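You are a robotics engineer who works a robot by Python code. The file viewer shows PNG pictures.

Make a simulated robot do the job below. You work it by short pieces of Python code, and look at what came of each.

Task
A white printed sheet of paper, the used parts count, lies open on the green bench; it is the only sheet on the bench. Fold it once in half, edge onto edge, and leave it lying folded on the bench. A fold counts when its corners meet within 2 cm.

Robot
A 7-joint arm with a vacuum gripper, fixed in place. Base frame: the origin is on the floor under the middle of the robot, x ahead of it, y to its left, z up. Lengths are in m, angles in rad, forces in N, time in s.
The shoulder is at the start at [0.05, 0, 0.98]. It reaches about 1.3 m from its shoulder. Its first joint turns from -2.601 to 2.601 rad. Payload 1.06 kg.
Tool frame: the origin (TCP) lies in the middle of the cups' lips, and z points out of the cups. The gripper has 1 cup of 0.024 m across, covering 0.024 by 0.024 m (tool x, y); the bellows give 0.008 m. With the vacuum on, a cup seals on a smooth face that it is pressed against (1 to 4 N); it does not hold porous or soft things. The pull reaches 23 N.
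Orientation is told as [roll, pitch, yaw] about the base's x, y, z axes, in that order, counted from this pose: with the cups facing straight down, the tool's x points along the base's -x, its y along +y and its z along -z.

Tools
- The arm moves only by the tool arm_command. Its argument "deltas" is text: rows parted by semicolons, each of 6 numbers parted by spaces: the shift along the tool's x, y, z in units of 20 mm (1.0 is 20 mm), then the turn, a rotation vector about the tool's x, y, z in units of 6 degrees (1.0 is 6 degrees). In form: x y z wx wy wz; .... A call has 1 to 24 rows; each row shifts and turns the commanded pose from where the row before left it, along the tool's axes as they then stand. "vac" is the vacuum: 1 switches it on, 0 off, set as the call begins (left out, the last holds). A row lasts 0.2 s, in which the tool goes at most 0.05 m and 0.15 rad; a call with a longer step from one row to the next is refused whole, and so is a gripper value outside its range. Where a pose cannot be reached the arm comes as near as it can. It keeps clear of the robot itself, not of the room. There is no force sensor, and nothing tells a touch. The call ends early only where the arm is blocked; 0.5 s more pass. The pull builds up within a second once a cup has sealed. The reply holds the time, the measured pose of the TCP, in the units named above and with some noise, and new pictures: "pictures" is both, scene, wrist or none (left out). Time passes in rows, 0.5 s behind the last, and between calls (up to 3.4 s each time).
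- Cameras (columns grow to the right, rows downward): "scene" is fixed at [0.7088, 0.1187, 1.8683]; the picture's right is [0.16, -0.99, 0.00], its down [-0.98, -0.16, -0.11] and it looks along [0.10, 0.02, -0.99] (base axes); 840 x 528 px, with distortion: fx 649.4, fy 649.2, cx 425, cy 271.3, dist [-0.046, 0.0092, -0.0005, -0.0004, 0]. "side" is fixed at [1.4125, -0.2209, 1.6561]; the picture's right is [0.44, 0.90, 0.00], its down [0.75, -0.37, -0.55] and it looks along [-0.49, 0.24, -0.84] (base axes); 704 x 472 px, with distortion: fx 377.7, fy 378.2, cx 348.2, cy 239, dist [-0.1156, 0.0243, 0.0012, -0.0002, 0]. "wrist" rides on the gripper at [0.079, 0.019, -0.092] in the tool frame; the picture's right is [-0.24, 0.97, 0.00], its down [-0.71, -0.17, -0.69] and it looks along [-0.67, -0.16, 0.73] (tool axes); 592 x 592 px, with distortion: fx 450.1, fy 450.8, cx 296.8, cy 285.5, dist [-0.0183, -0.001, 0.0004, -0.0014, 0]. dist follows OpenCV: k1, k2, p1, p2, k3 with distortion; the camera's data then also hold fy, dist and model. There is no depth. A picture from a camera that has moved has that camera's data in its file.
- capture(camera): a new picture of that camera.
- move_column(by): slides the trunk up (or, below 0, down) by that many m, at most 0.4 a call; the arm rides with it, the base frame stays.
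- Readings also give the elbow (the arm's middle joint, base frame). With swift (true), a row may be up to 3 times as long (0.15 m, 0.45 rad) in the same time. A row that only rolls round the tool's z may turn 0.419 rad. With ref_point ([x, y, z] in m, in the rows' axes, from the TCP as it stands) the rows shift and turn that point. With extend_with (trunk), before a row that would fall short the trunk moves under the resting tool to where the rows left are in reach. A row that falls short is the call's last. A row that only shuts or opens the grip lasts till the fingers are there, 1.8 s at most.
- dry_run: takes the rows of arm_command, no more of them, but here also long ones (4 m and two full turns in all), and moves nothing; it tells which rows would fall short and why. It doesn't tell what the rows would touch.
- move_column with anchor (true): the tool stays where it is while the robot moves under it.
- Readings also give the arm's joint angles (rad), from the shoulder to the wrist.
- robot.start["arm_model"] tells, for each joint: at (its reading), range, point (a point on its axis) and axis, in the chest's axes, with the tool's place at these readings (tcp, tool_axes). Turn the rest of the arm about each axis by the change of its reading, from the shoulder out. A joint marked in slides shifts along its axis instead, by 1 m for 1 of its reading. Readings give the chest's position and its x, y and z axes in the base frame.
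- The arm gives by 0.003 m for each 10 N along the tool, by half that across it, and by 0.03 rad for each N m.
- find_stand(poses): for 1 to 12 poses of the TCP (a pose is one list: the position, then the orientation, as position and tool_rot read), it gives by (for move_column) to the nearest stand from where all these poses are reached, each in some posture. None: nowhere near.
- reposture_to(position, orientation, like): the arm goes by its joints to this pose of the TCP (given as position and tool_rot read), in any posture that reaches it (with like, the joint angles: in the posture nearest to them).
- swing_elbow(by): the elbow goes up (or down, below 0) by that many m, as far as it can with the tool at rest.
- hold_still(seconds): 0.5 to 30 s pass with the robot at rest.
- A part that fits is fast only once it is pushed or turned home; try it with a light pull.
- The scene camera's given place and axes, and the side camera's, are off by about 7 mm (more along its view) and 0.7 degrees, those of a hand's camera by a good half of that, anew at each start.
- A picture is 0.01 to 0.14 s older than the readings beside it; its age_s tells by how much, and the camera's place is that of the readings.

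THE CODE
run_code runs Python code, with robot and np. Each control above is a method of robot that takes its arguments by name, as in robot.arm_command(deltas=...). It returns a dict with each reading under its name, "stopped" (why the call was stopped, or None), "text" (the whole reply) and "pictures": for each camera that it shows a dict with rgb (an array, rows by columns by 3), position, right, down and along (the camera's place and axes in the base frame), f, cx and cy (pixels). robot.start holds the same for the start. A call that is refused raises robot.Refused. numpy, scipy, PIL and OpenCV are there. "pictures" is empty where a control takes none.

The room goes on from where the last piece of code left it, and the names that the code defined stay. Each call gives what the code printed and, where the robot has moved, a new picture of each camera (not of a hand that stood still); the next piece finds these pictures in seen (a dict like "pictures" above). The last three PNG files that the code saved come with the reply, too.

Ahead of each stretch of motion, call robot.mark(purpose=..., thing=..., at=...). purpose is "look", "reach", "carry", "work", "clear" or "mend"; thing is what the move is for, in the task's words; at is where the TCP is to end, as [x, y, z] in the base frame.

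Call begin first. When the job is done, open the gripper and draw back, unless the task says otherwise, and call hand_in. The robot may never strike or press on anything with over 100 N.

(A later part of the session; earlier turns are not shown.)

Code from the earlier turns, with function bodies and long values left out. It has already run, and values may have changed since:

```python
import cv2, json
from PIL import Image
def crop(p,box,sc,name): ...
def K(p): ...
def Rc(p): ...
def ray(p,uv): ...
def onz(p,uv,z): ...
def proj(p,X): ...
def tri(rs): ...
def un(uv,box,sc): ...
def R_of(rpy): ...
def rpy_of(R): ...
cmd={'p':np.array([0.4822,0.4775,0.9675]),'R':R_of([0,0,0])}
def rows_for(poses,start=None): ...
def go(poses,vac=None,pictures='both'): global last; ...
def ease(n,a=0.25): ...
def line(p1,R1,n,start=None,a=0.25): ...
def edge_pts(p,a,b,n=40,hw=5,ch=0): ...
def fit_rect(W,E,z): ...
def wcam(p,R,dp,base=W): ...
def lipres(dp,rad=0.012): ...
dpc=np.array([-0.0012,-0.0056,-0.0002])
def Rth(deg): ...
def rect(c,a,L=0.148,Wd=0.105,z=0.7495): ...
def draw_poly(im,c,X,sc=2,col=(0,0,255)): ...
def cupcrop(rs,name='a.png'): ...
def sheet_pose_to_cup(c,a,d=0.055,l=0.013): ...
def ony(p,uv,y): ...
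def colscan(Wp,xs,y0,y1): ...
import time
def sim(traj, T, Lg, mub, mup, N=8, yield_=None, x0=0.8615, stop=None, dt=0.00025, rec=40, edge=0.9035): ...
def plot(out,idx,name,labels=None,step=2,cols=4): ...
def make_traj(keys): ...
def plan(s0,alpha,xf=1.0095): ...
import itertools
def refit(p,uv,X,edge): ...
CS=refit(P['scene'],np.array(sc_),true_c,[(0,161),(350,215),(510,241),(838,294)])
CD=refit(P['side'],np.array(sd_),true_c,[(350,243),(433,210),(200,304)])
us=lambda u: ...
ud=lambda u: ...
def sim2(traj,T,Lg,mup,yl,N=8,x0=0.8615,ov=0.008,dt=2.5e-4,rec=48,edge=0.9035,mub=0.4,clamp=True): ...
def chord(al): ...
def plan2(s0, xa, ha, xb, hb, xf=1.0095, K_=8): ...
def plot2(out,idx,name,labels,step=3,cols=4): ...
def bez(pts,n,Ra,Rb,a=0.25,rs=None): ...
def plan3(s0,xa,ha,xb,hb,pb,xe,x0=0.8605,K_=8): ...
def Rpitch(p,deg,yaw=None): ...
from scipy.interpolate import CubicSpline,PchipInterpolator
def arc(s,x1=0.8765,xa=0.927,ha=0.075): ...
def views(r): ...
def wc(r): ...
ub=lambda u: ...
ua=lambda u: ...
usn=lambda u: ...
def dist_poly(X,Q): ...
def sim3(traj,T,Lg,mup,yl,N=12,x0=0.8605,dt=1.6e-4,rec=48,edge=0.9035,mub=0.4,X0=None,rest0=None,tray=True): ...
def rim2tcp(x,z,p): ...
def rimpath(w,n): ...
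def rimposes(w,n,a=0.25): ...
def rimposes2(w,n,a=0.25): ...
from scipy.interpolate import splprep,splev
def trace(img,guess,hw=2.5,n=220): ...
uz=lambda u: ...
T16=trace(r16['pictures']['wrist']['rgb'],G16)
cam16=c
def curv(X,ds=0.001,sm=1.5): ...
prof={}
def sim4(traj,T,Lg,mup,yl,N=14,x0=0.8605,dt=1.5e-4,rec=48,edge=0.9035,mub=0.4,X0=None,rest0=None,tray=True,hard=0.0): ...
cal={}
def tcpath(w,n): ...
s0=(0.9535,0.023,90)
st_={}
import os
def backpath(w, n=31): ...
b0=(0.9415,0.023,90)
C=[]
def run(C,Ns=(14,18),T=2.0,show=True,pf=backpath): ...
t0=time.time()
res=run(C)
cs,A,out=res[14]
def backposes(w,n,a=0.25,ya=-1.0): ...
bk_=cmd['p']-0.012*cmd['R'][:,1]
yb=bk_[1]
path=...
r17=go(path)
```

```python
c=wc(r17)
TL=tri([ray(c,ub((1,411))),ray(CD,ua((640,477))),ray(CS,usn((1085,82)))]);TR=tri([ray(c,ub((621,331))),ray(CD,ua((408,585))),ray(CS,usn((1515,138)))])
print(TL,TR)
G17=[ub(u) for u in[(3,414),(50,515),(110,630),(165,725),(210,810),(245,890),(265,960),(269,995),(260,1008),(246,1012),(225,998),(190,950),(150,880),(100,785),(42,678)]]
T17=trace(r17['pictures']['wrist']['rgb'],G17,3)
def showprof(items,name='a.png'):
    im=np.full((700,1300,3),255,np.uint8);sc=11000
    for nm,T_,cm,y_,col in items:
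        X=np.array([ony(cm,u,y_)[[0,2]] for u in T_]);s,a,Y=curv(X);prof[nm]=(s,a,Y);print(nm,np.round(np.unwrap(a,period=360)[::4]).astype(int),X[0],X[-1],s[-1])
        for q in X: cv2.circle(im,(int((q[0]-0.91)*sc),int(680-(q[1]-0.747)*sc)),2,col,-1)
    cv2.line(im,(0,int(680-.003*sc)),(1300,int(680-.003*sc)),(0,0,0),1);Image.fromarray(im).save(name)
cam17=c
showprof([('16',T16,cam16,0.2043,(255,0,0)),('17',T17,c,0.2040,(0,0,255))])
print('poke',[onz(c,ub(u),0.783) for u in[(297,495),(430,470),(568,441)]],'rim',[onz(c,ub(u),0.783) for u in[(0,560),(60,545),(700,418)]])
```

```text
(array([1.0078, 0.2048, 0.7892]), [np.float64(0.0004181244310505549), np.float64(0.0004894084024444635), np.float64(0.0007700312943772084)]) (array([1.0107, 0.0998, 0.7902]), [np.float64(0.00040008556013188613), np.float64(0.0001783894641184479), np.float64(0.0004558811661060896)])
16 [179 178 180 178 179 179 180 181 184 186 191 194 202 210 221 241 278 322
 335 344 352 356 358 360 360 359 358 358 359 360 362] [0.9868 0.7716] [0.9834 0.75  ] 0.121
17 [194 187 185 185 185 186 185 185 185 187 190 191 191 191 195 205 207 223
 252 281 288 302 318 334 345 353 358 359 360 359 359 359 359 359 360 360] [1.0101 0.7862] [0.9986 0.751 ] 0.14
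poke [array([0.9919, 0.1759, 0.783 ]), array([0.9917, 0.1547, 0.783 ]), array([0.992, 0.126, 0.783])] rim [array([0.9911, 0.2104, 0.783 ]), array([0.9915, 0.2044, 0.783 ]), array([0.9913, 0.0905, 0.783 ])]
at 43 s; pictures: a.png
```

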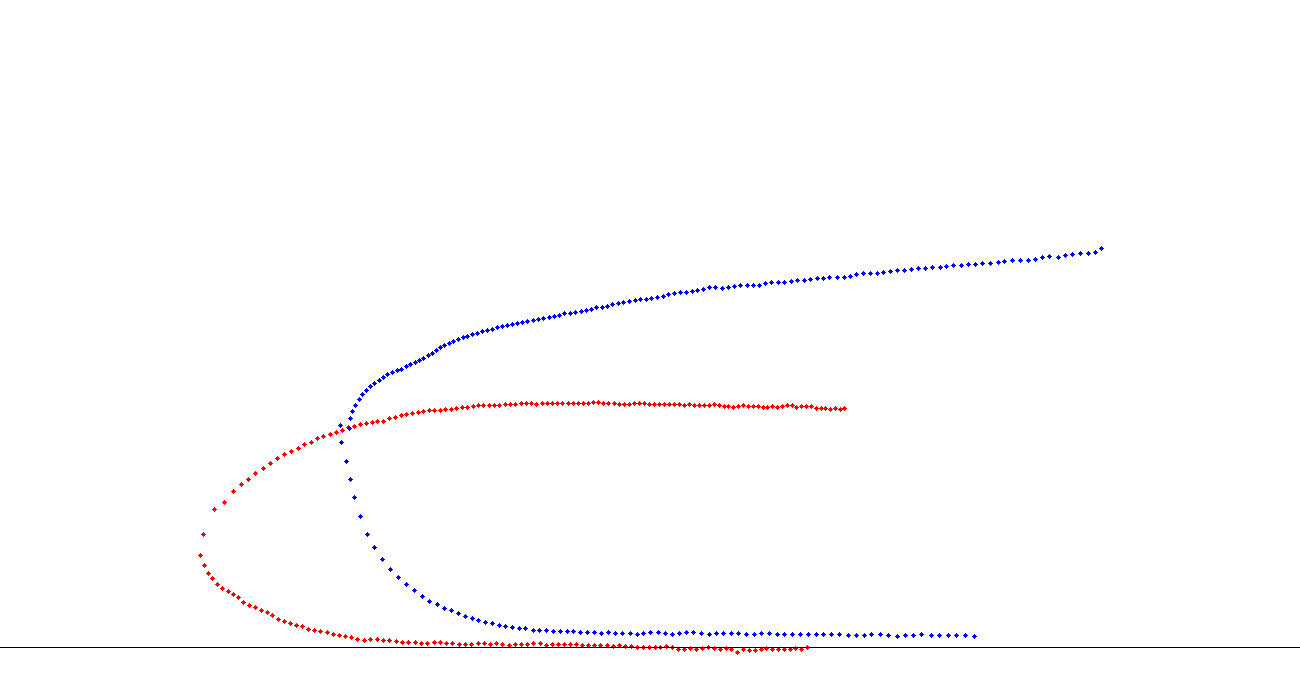

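```python
box=(78,40,230,150);sc=10
a=cv2.resize(r17['pictures']['wrist']['rgb'][box[1]:box[3],box[0]:box[2]],None,fx=sc,fy=sc,interpolation=cv2.INTER_CUBIC)
for u in T17: cv2.circle(a,(int((u[0]+.5-box[0])*sc),int((u[1]+.5-box[1])*sc)),2,(255,0,0),-1)
Image.fromarray(a).save('a.png')
```

```text
at 43 s; pictures: a.png
```

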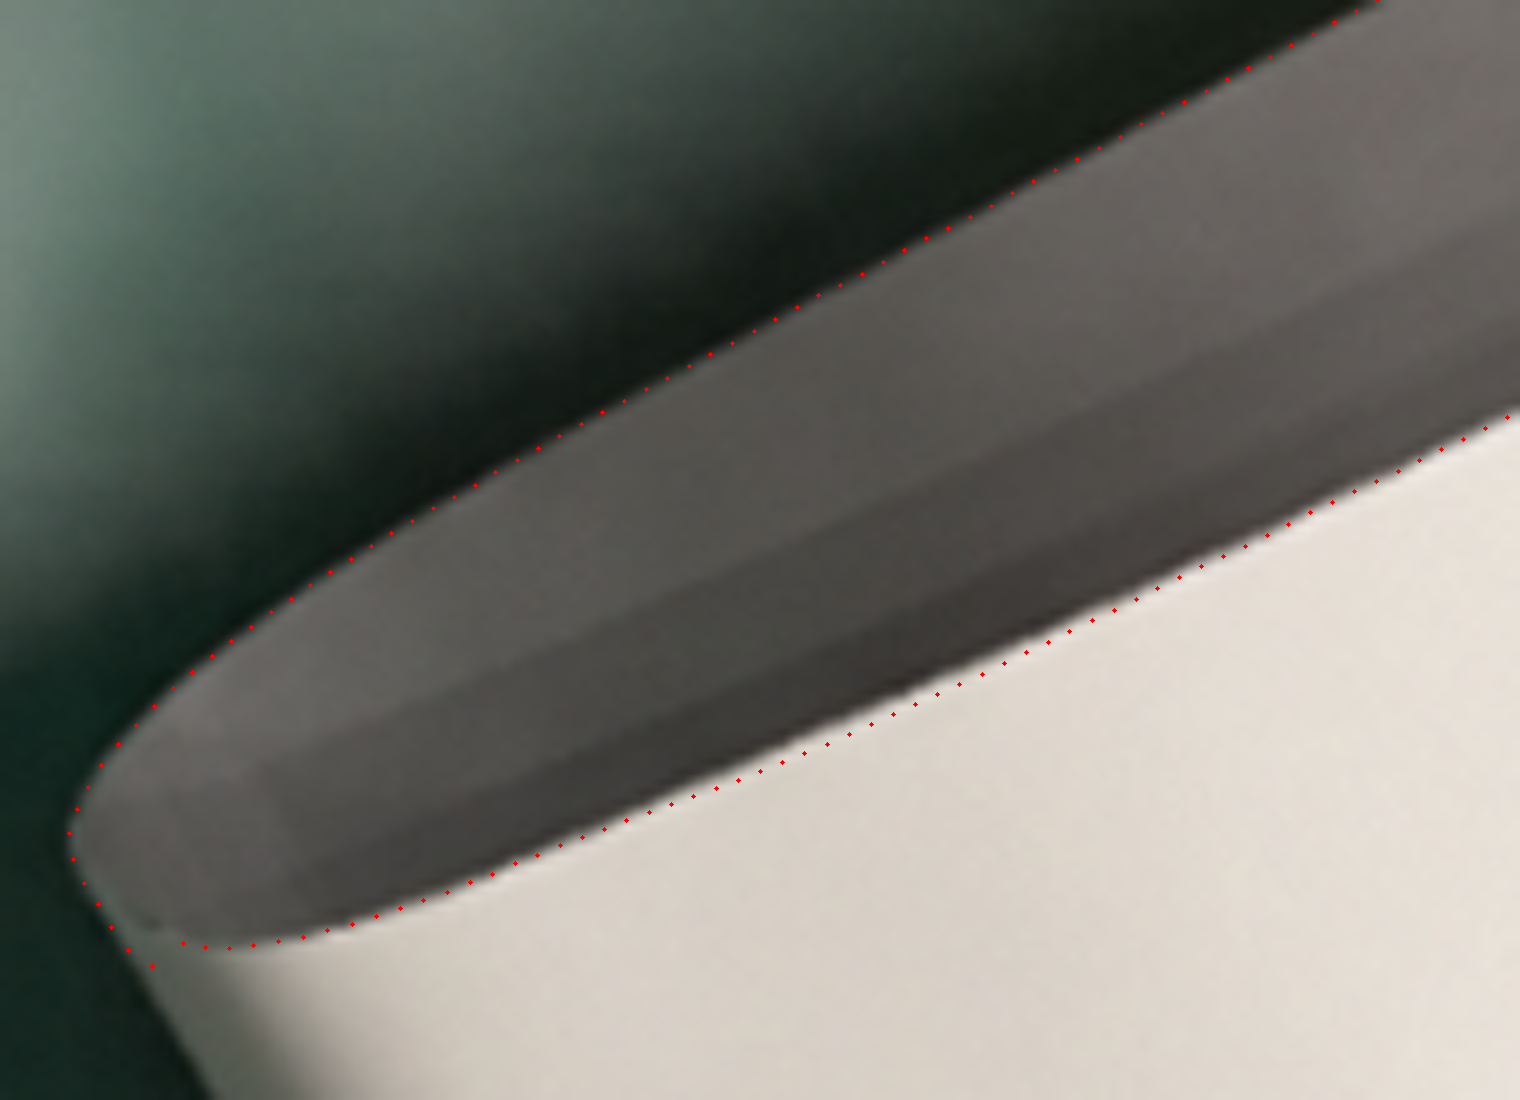

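```python
man=[un(u,(78,40),10) for u in[(1510,412),(1200,557),(1000,648),(800,742),(600,828),(500,868),(400,906),(330,930),(280,942),(230,948),(190,942),(150,926),(115,900),(88,868),(72,835),(78,800),(100,768),(150,710),(210,658),(310,587),(450,498),(700,358),(1000,197),(1370,3)]]
full=np.vstack([[u for u in T17[:70] if u[0]>232],man,[u for u in T17[150:] if u[1]<39]])
tck,_=splprep(full.T,s=1.5,k=3);T17b=np.array(splev(np.linspace(0,1,400),tck)).T
showprof([('16',T16,cam16,0.2043,(255,0,0)),('17',T17b,c,0.2040,(0,0,255))])
# model replay to here
res=run([[b0,(0.9395,0.026,78),(0.940,0.031,60),(0.950,0.033,50),(0.961,0.033,46),(0.9635,0.0275,46)]],T=1.6)
im=np.array(Image.open('a.png'));sc=11000
for N,col in((14,(0,160,0)),(18,(200,0,200))):
    X=res[N][2][-1][1][0];cv2.polylines(im,[np.stack([(X[:,0]-0.001-0.91)*sc,680-(X[:,1]+0.0035)*sc],1).astype(np.int32)],False,col,1)
Image.fromarray(im).save('a.png')
```

```text
16 [179 178 180 178 179 179 180 181 184 186 191 194 202 210 221 241 278 322
 335 344 352 356 358 360 360 359 358 358 359 360 362] [0.9868 0.7716] [0.9834 0.75  ] 0.121
17 [191 187 185 185 186 185 185 185 186 187 190 192 195 196 197 198 202 222
 261 277 287 301 321 335 346 353 356 358 360 361 361 361 360 360 360 360] [1.0102 0.7861] [0.9985 0.751 ] 0.14
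14 0 (0.6, 55, 0) tip [1.005 0.036] rest [ 0  0  0  0 59  0  0  0  0] cen 63.4 s 43
14 0 (0.8, 55, 0) tip [1.006 0.037] rest [ 0  0  0  0 59  0  0  0  0] cen 63.4 s 43
14 0 (0.8, 55, 0.08) tip [1.006 0.037] rest [ 0  0  0  0 50  1  0  0  0] cen 63.6 s 44
18 0 (0.6, 55, 0) tip [1.007 0.037] rest [ 0  0  0  0 60  0  0  0  0] cen 65.8 s 44
18 0 (0.8, 55, 0) tip [1.005 0.036] rest [ 0  0  0  0 59  0  0  0  0] cen 65.8 s 43
18 0 (0.8, 55, 0.08) tip [1.005 0.037] rest [ 0  0  0 22 31  2  1  0  0] cen 63.2 s 43
at 43 s; pictures: a.png
```

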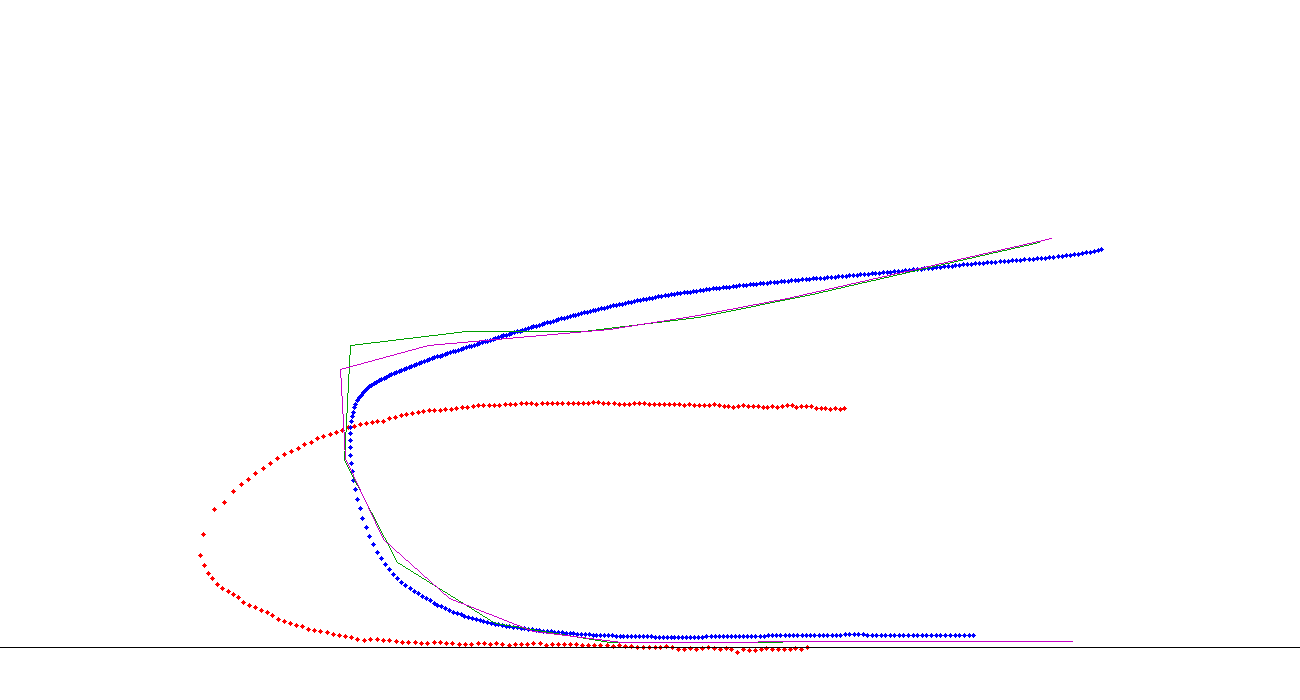

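```python
path=backposes([(0.9625,0.027,46),(0.9630,0.019,47),(0.9622,0.011,49)],5,0.3)
robot.mark(purpose="work",thing="sheet of paper",at=[float(v) for v in path[-1][0]])
r18=go(path);views(r18)
```

```text
clock: 44.4
position: [0.9706, 0.1542, 0.7708]
tool_rot: [0.716, 0.003, -1.591]
joint angles: [-0.194, 1.492, 0.168, 0.164, -0.194, -0.798, 1.869]
elbow: [0.7478, 0.1357, 0.9248]
joints allow a turn about the tool's z of: [1.047, -4.887]
trunk travel left (down, up): [-0.475, 0.235]
chest position: [-0.0006, 0.0005, 0.9796]
chest axes: [[1.0, 0.0, 0.0], [0.0, 1.0, -0.0001], [0.0, 0.0001, 1.0]]
cmd [0.9713 0.1535 0.7689] [ 0.7156 -0.     -1.5882] err [-0.0007  0.0007  0.0019] stopped None
at 44 s; pictures: scene, wrist, side, a.png, b.png
```

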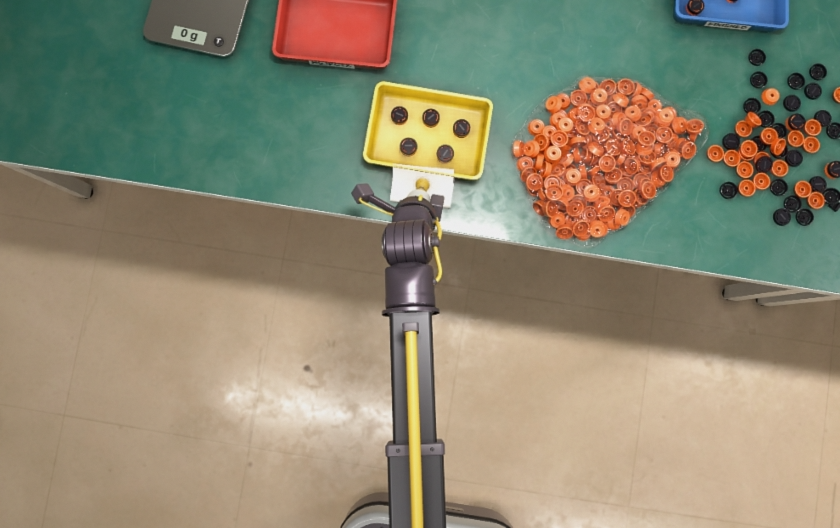

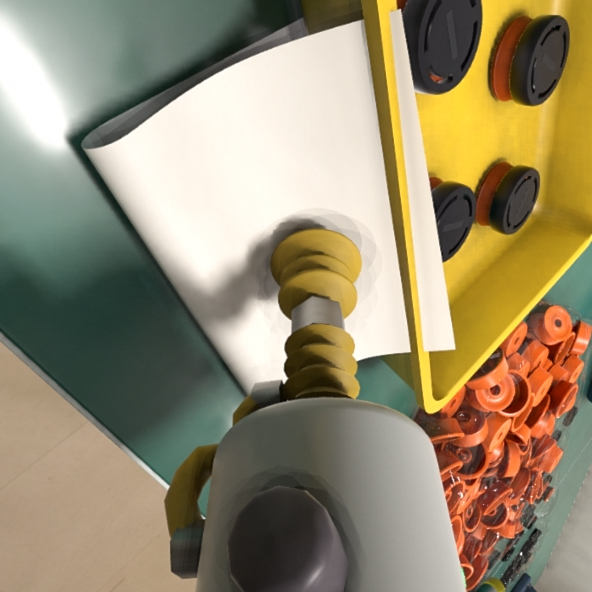

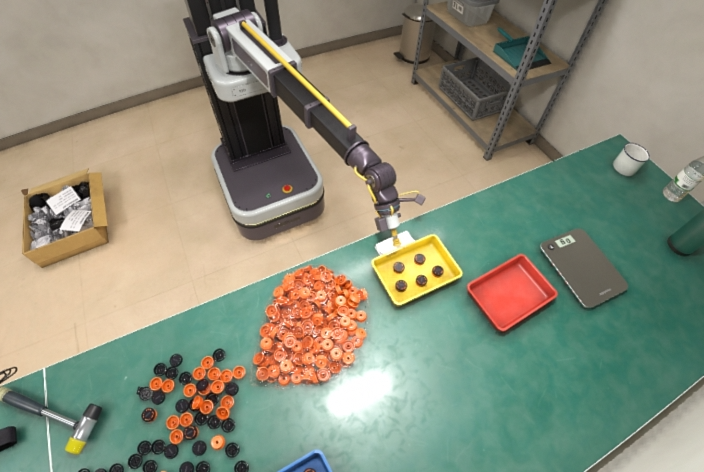

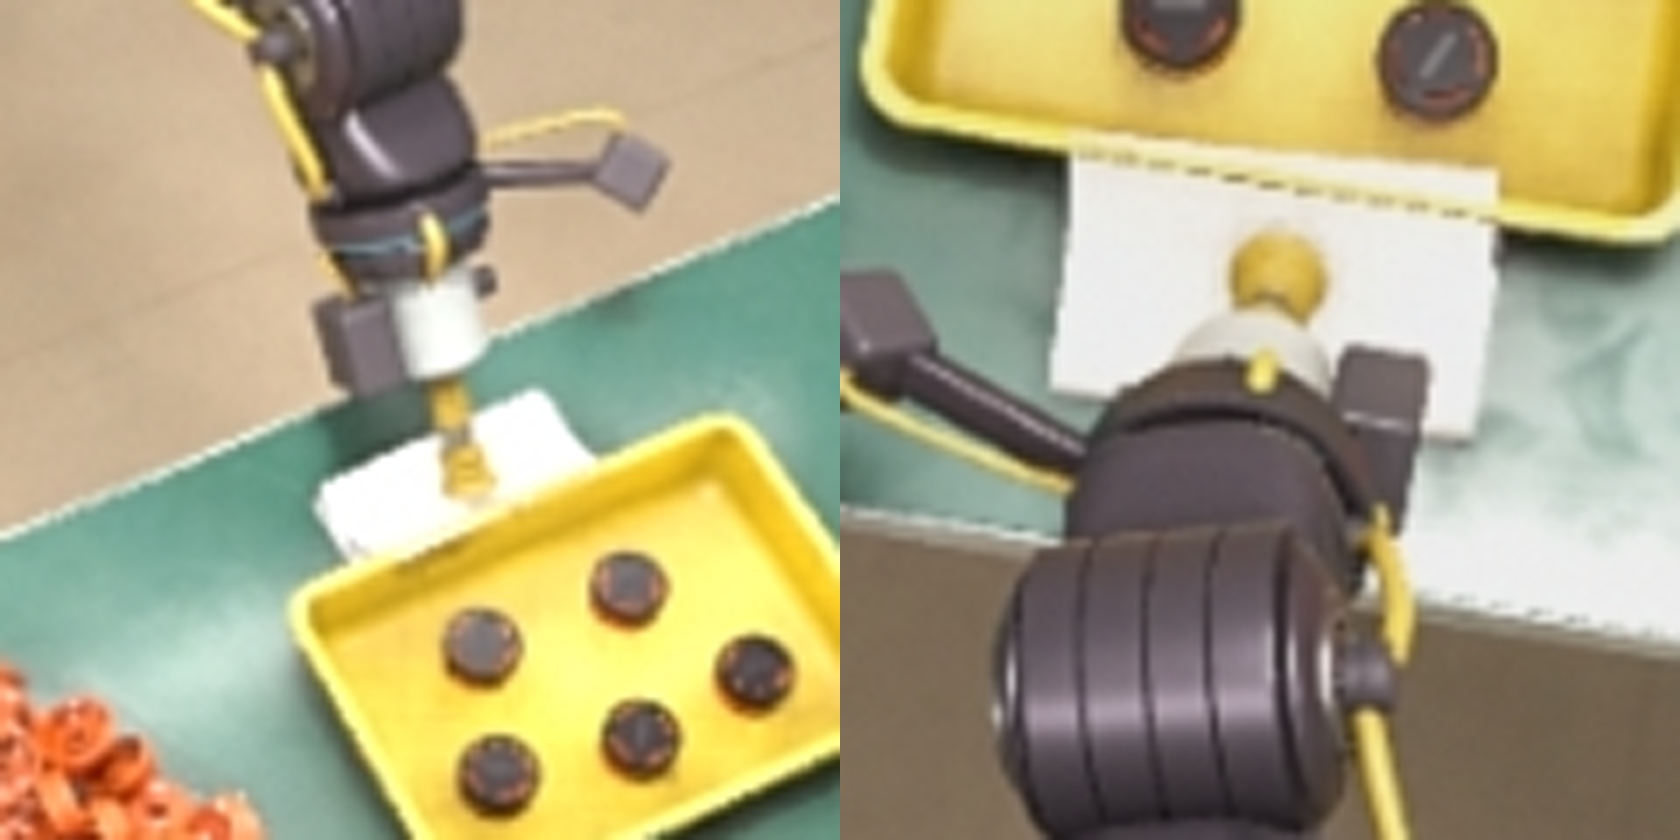

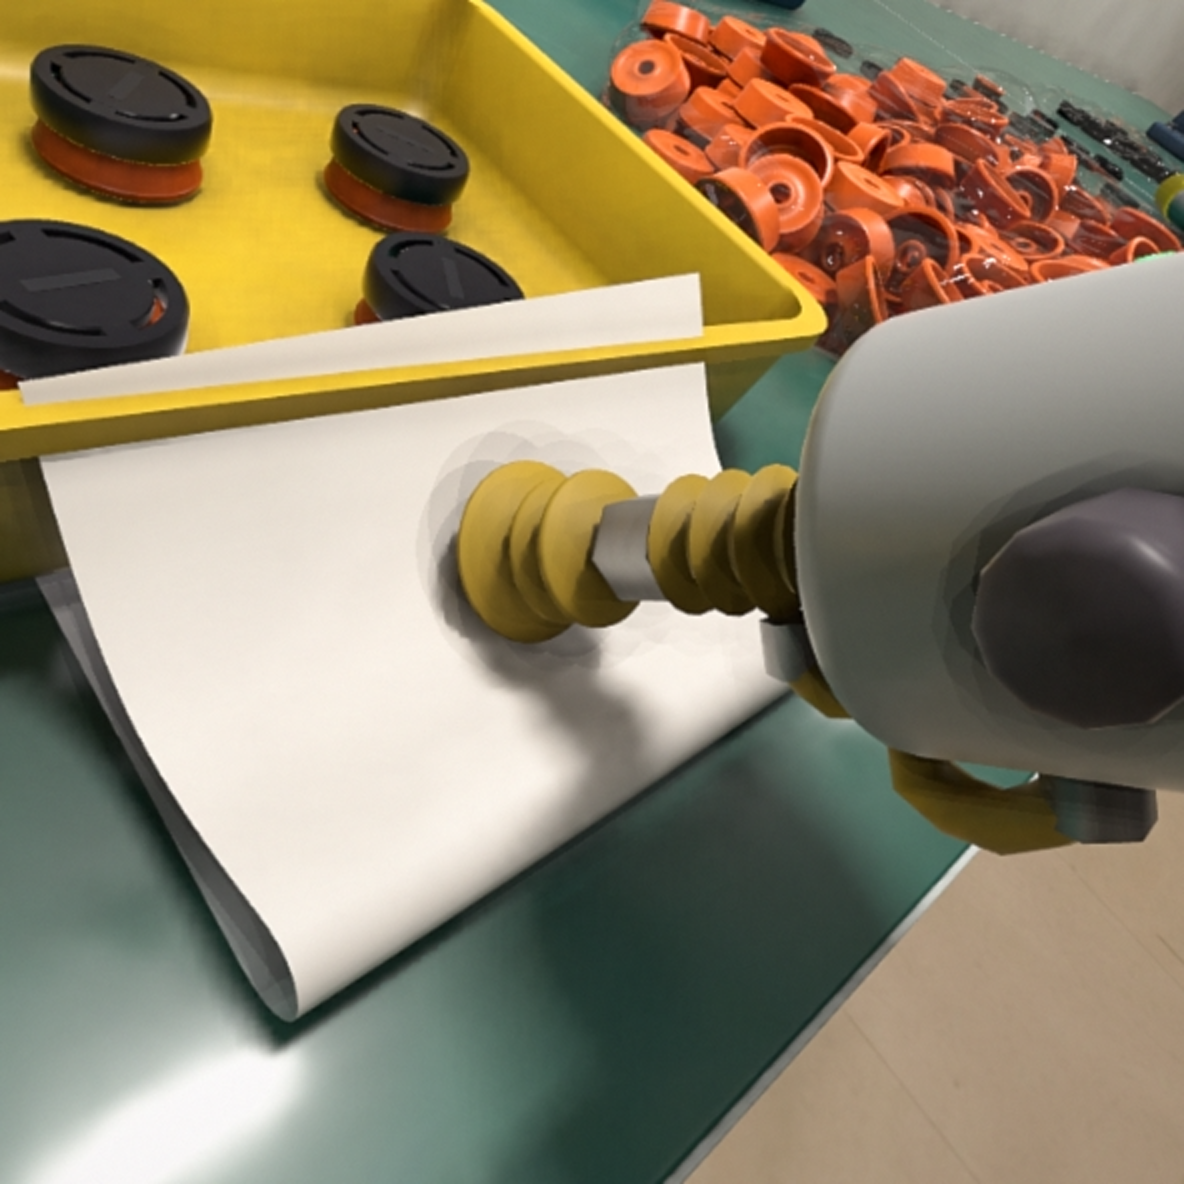

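```python
c=wc(r18);cam18=c
TL=tri([ray(c,ub((19,381))),ray(CS,usn((1076,127)))]);TR=tri([ray(c,ub((699,273))),ray(CS,usn((1500,172)))])
print(TL,TR)
for y_ in(0.204,0.205):print(np.array([ony(c,ub(u),y_)[[0,2]] for u in[(19,381),(25,403),(40,458),(60,530),(85,605),(125,695),(175,790),(220,860),(262,915),(288,965),(298,1000),(290,1020),(265,1000),(225,935),(170,830),(110,720),(36,580)]]).T)
print(np.array([ony(c,ub(u),0.0995)[[0,2]] for u in[(699,273),(703,335),(704,363),(710,420),(722,468)]]).T)
box=(75,20,235,160);sc=9
a=cv2.resize(r18['pictures']['wrist']['rgb'][box[1]:box[3],box[0]:box[2]],None,fx=sc,fy=sc,interpolation=cv2.INTER_CUBIC)
Image.fromarray(a).save('a.png')
```

```text
(array([0.9991, 0.2063, 0.7822]), [np.float64(0.0002805121079015522), np.float64(0.00028051210790151895)]) (array([1.0012, 0.1023, 0.7918]), [np.float64(0.0004271835943501462), np.float64(0.00042718359435058386)])
[[1.0067 1.0049 1.0005 0.9944 0.9869 0.9758 0.9633 0.9537 0.946  0.9408
  0.938  0.9377 0.9413 0.9495 0.9627 0.9784 1.0009]
 [0.7759 0.7744 0.7704 0.7651 0.7606 0.7581 0.7576 0.7594 0.7623 0.7618
  0.7596 0.7549 0.7511 0.7496 0.7499 0.7494 0.7493]]
[[1.0037 1.002  0.9977 0.9919 0.9847 0.9739 0.9619 0.9526 0.9452 0.9402
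  0.9375 0.9371 0.9406 0.9485 0.9612 0.9765 0.9982]
 [0.7785 0.7769 0.7731 0.768  0.7637 0.7613 0.7608 0.7625 0.7653 0.7648
  0.7627 0.7581 0.7545 0.7531 0.7534 0.7529 0.7527]]
[[1.0025 0.9954 0.9923 0.9852 0.978 ]
 [0.7906 0.7828 0.7792 0.7721 0.767 ]]
at 44 s; pictures: a.png
```

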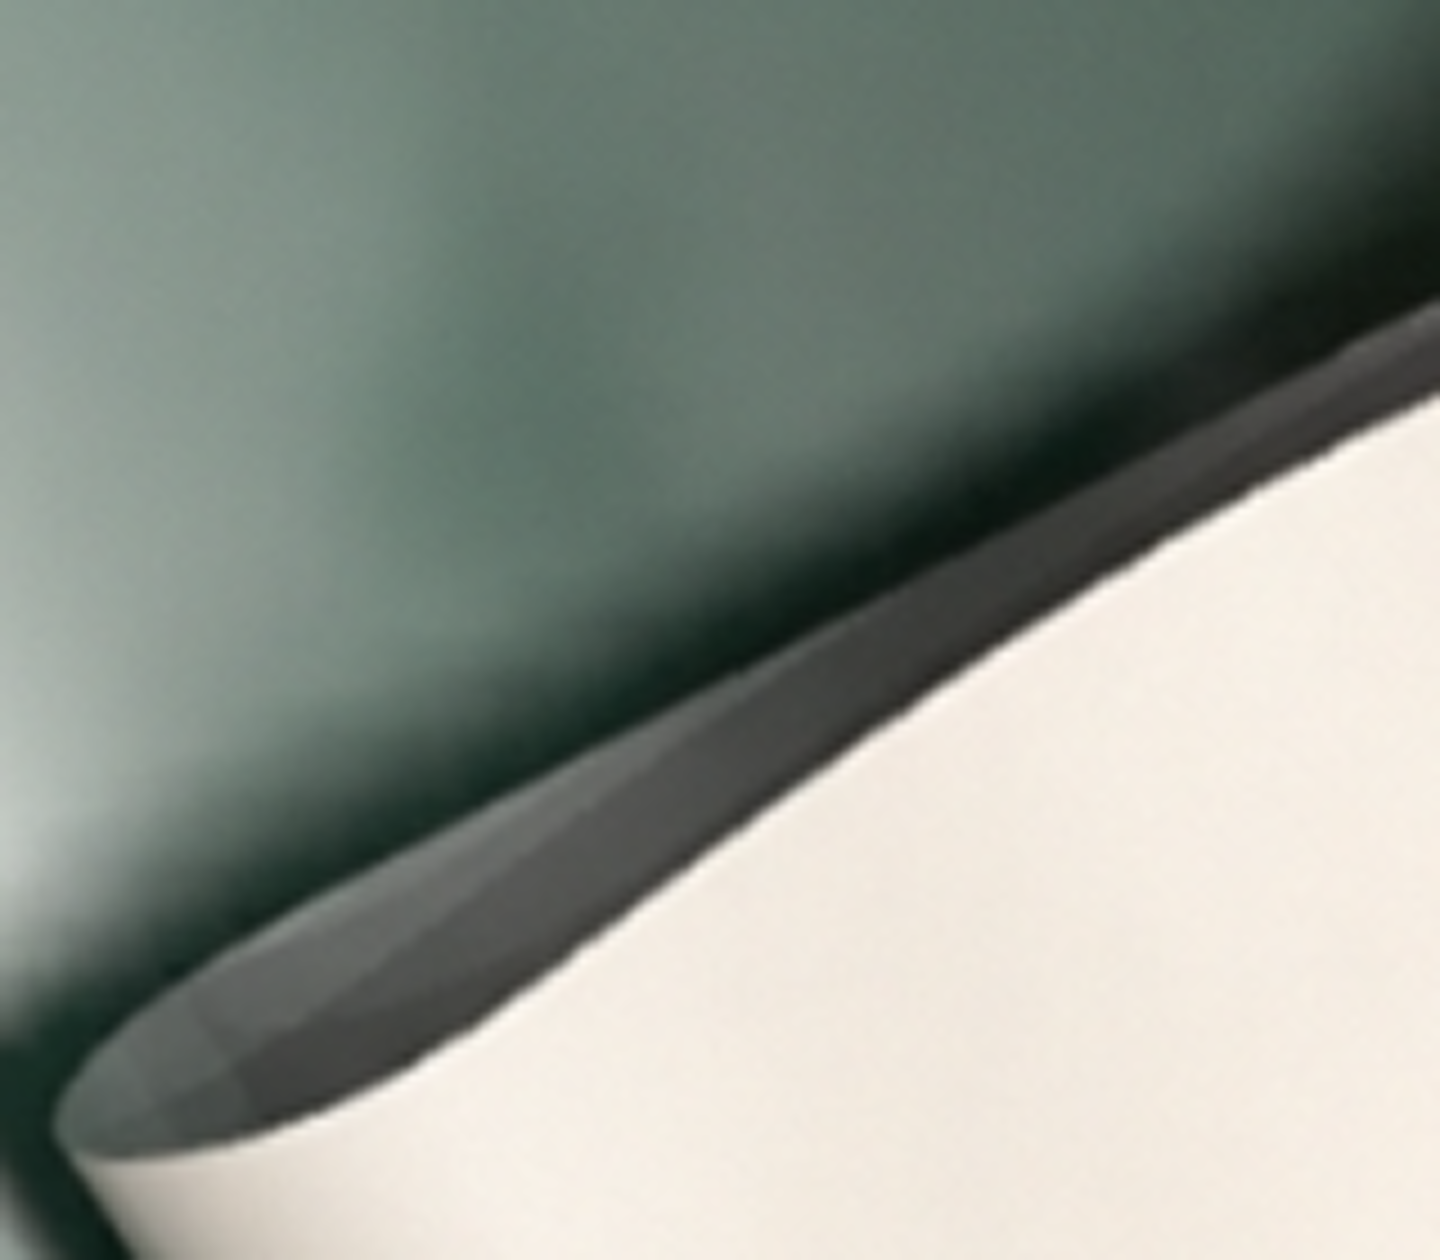

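```python
path=backposes([(0.9622,0.011,49),(0.9618,0.022,49),(0.956,0.036,50),(0.945,0.052,54),(0.940,0.072,62)],9,0.25)
robot.mark(purpose="clear",thing="sheet of paper",at=[float(v) for v in path[-1][0]])
r19=go(path);views(r19)
```

```text
clock: 46.6
position: [0.9495, 0.1515, 0.8277]
tool_rot: [0.486, 0.001, -1.589]
joint angles: [-0.188, 1.593, 0.175, 0.169, -0.108, -1.119, 1.801]
elbow: [0.7605, 0.1365, 0.9922]
joints allow a turn about the tool's z of: [1.222, -4.712]
trunk travel left (down, up): [-0.475, 0.235]
chest position: [-0.0006, 0.0004, 0.9796]
chest axes: [[1.0, 0.0, 0.0], [0.0, 1.0, 0.0], [0.0, 0.0, 1.0]]
cmd [0.9506 0.1535 0.8276] [ 0.4887 -0.     -1.5882] err [-0.0011 -0.002   0.0001] stopped None
at 47 s; pictures: scene, wrist, side, a.png, b.png
```

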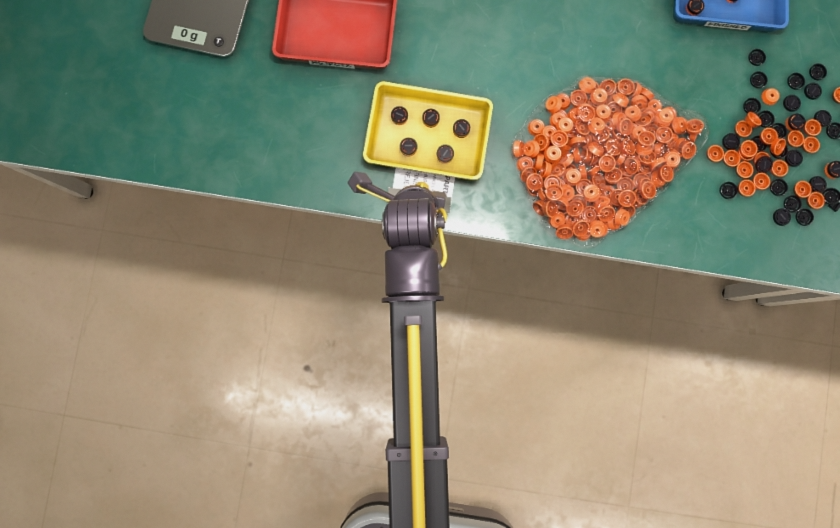

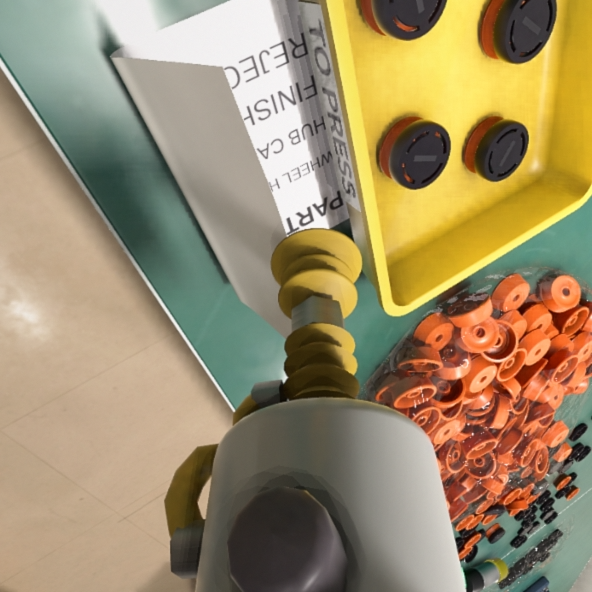

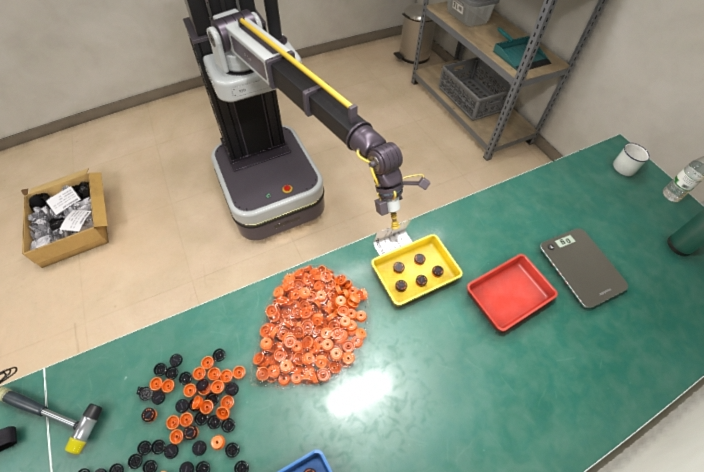

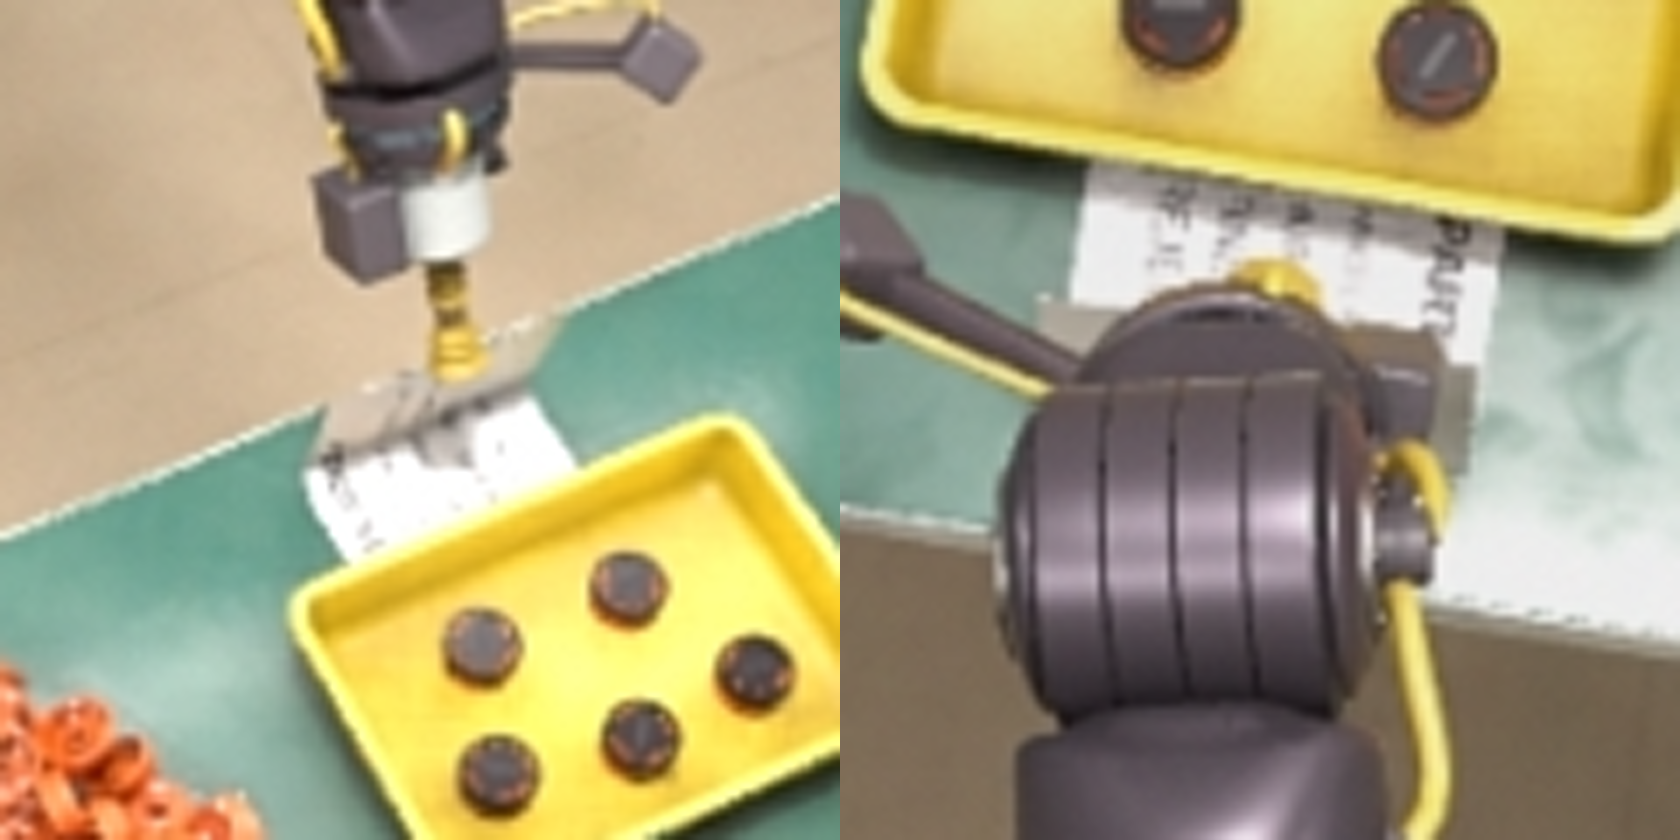

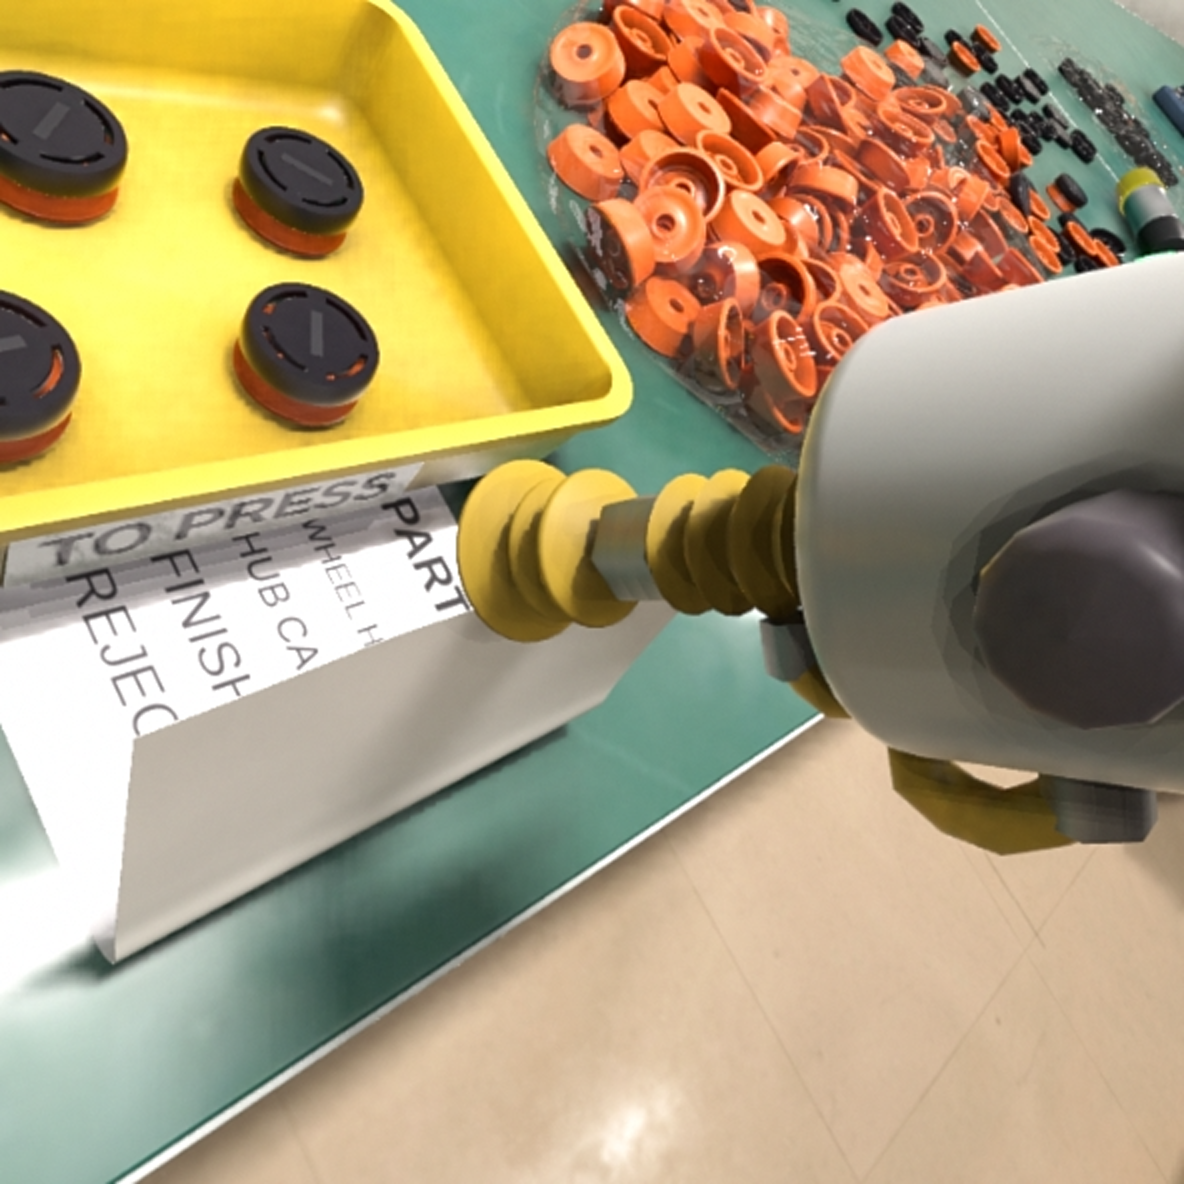

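```python
c=wcam(np.array([0.9501,0.1526,0.8278]),cmd['R'],dpc);cam19=c
TL=tri([ray(c,ub((134,738))),ray(CD,ua((565,315))),ray(CS,usn((1040,296)))]);print(TL)
print('R',np.array([ony(c,ub(u),0.0990)[[0,2]] for u in[(672,618),(640,657),(607,694)]]).T)
print('apexL',[ony(c,ub((115,963)),y_) for y_ in(0.203,0.204,0.205)],tri([ray(c,ub((115,963))),ray(CD,ua((531,385)))]))
print('rear rim',cmd['p']-0.012*cmd['R'][:,1])
box=(100,20,240,100);sc=10
w=r19['pictures']['wrist']['rgb'];a=cv2.resize(w[box[1]:box[3],box[0]:box[2]],None,fx=sc,fy=sc,interpolation=cv2.INTER_CUBIC)
Image.fromarray(a).save('a.png')
crop(r19['pictures']['wrist'],(200,200,320,350),7,'b.png')
```

```text
(array([0.9464, 0.2041, 0.8197]), [np.float64(0.0007896900376478872), np.float64(0.001670536538551274), np.float64(0.0013640871269369557)])
R [[0.9395 0.9368 0.9343]
 [0.7949 0.7816 0.7668]]
apexL [array([0.9313, 0.203 , 0.7565]), array([0.9309, 0.204 , 0.7622]), array([0.9305, 0.205 , 0.7679])] (array([0.9324, 0.2036, 0.7547]), [np.float64(0.0013567501047972203), np.float64(0.0013567501047975171)])
rear rim [0.94   0.1537 0.822 ]
at 47 s; pictures: a.png, b.png
```

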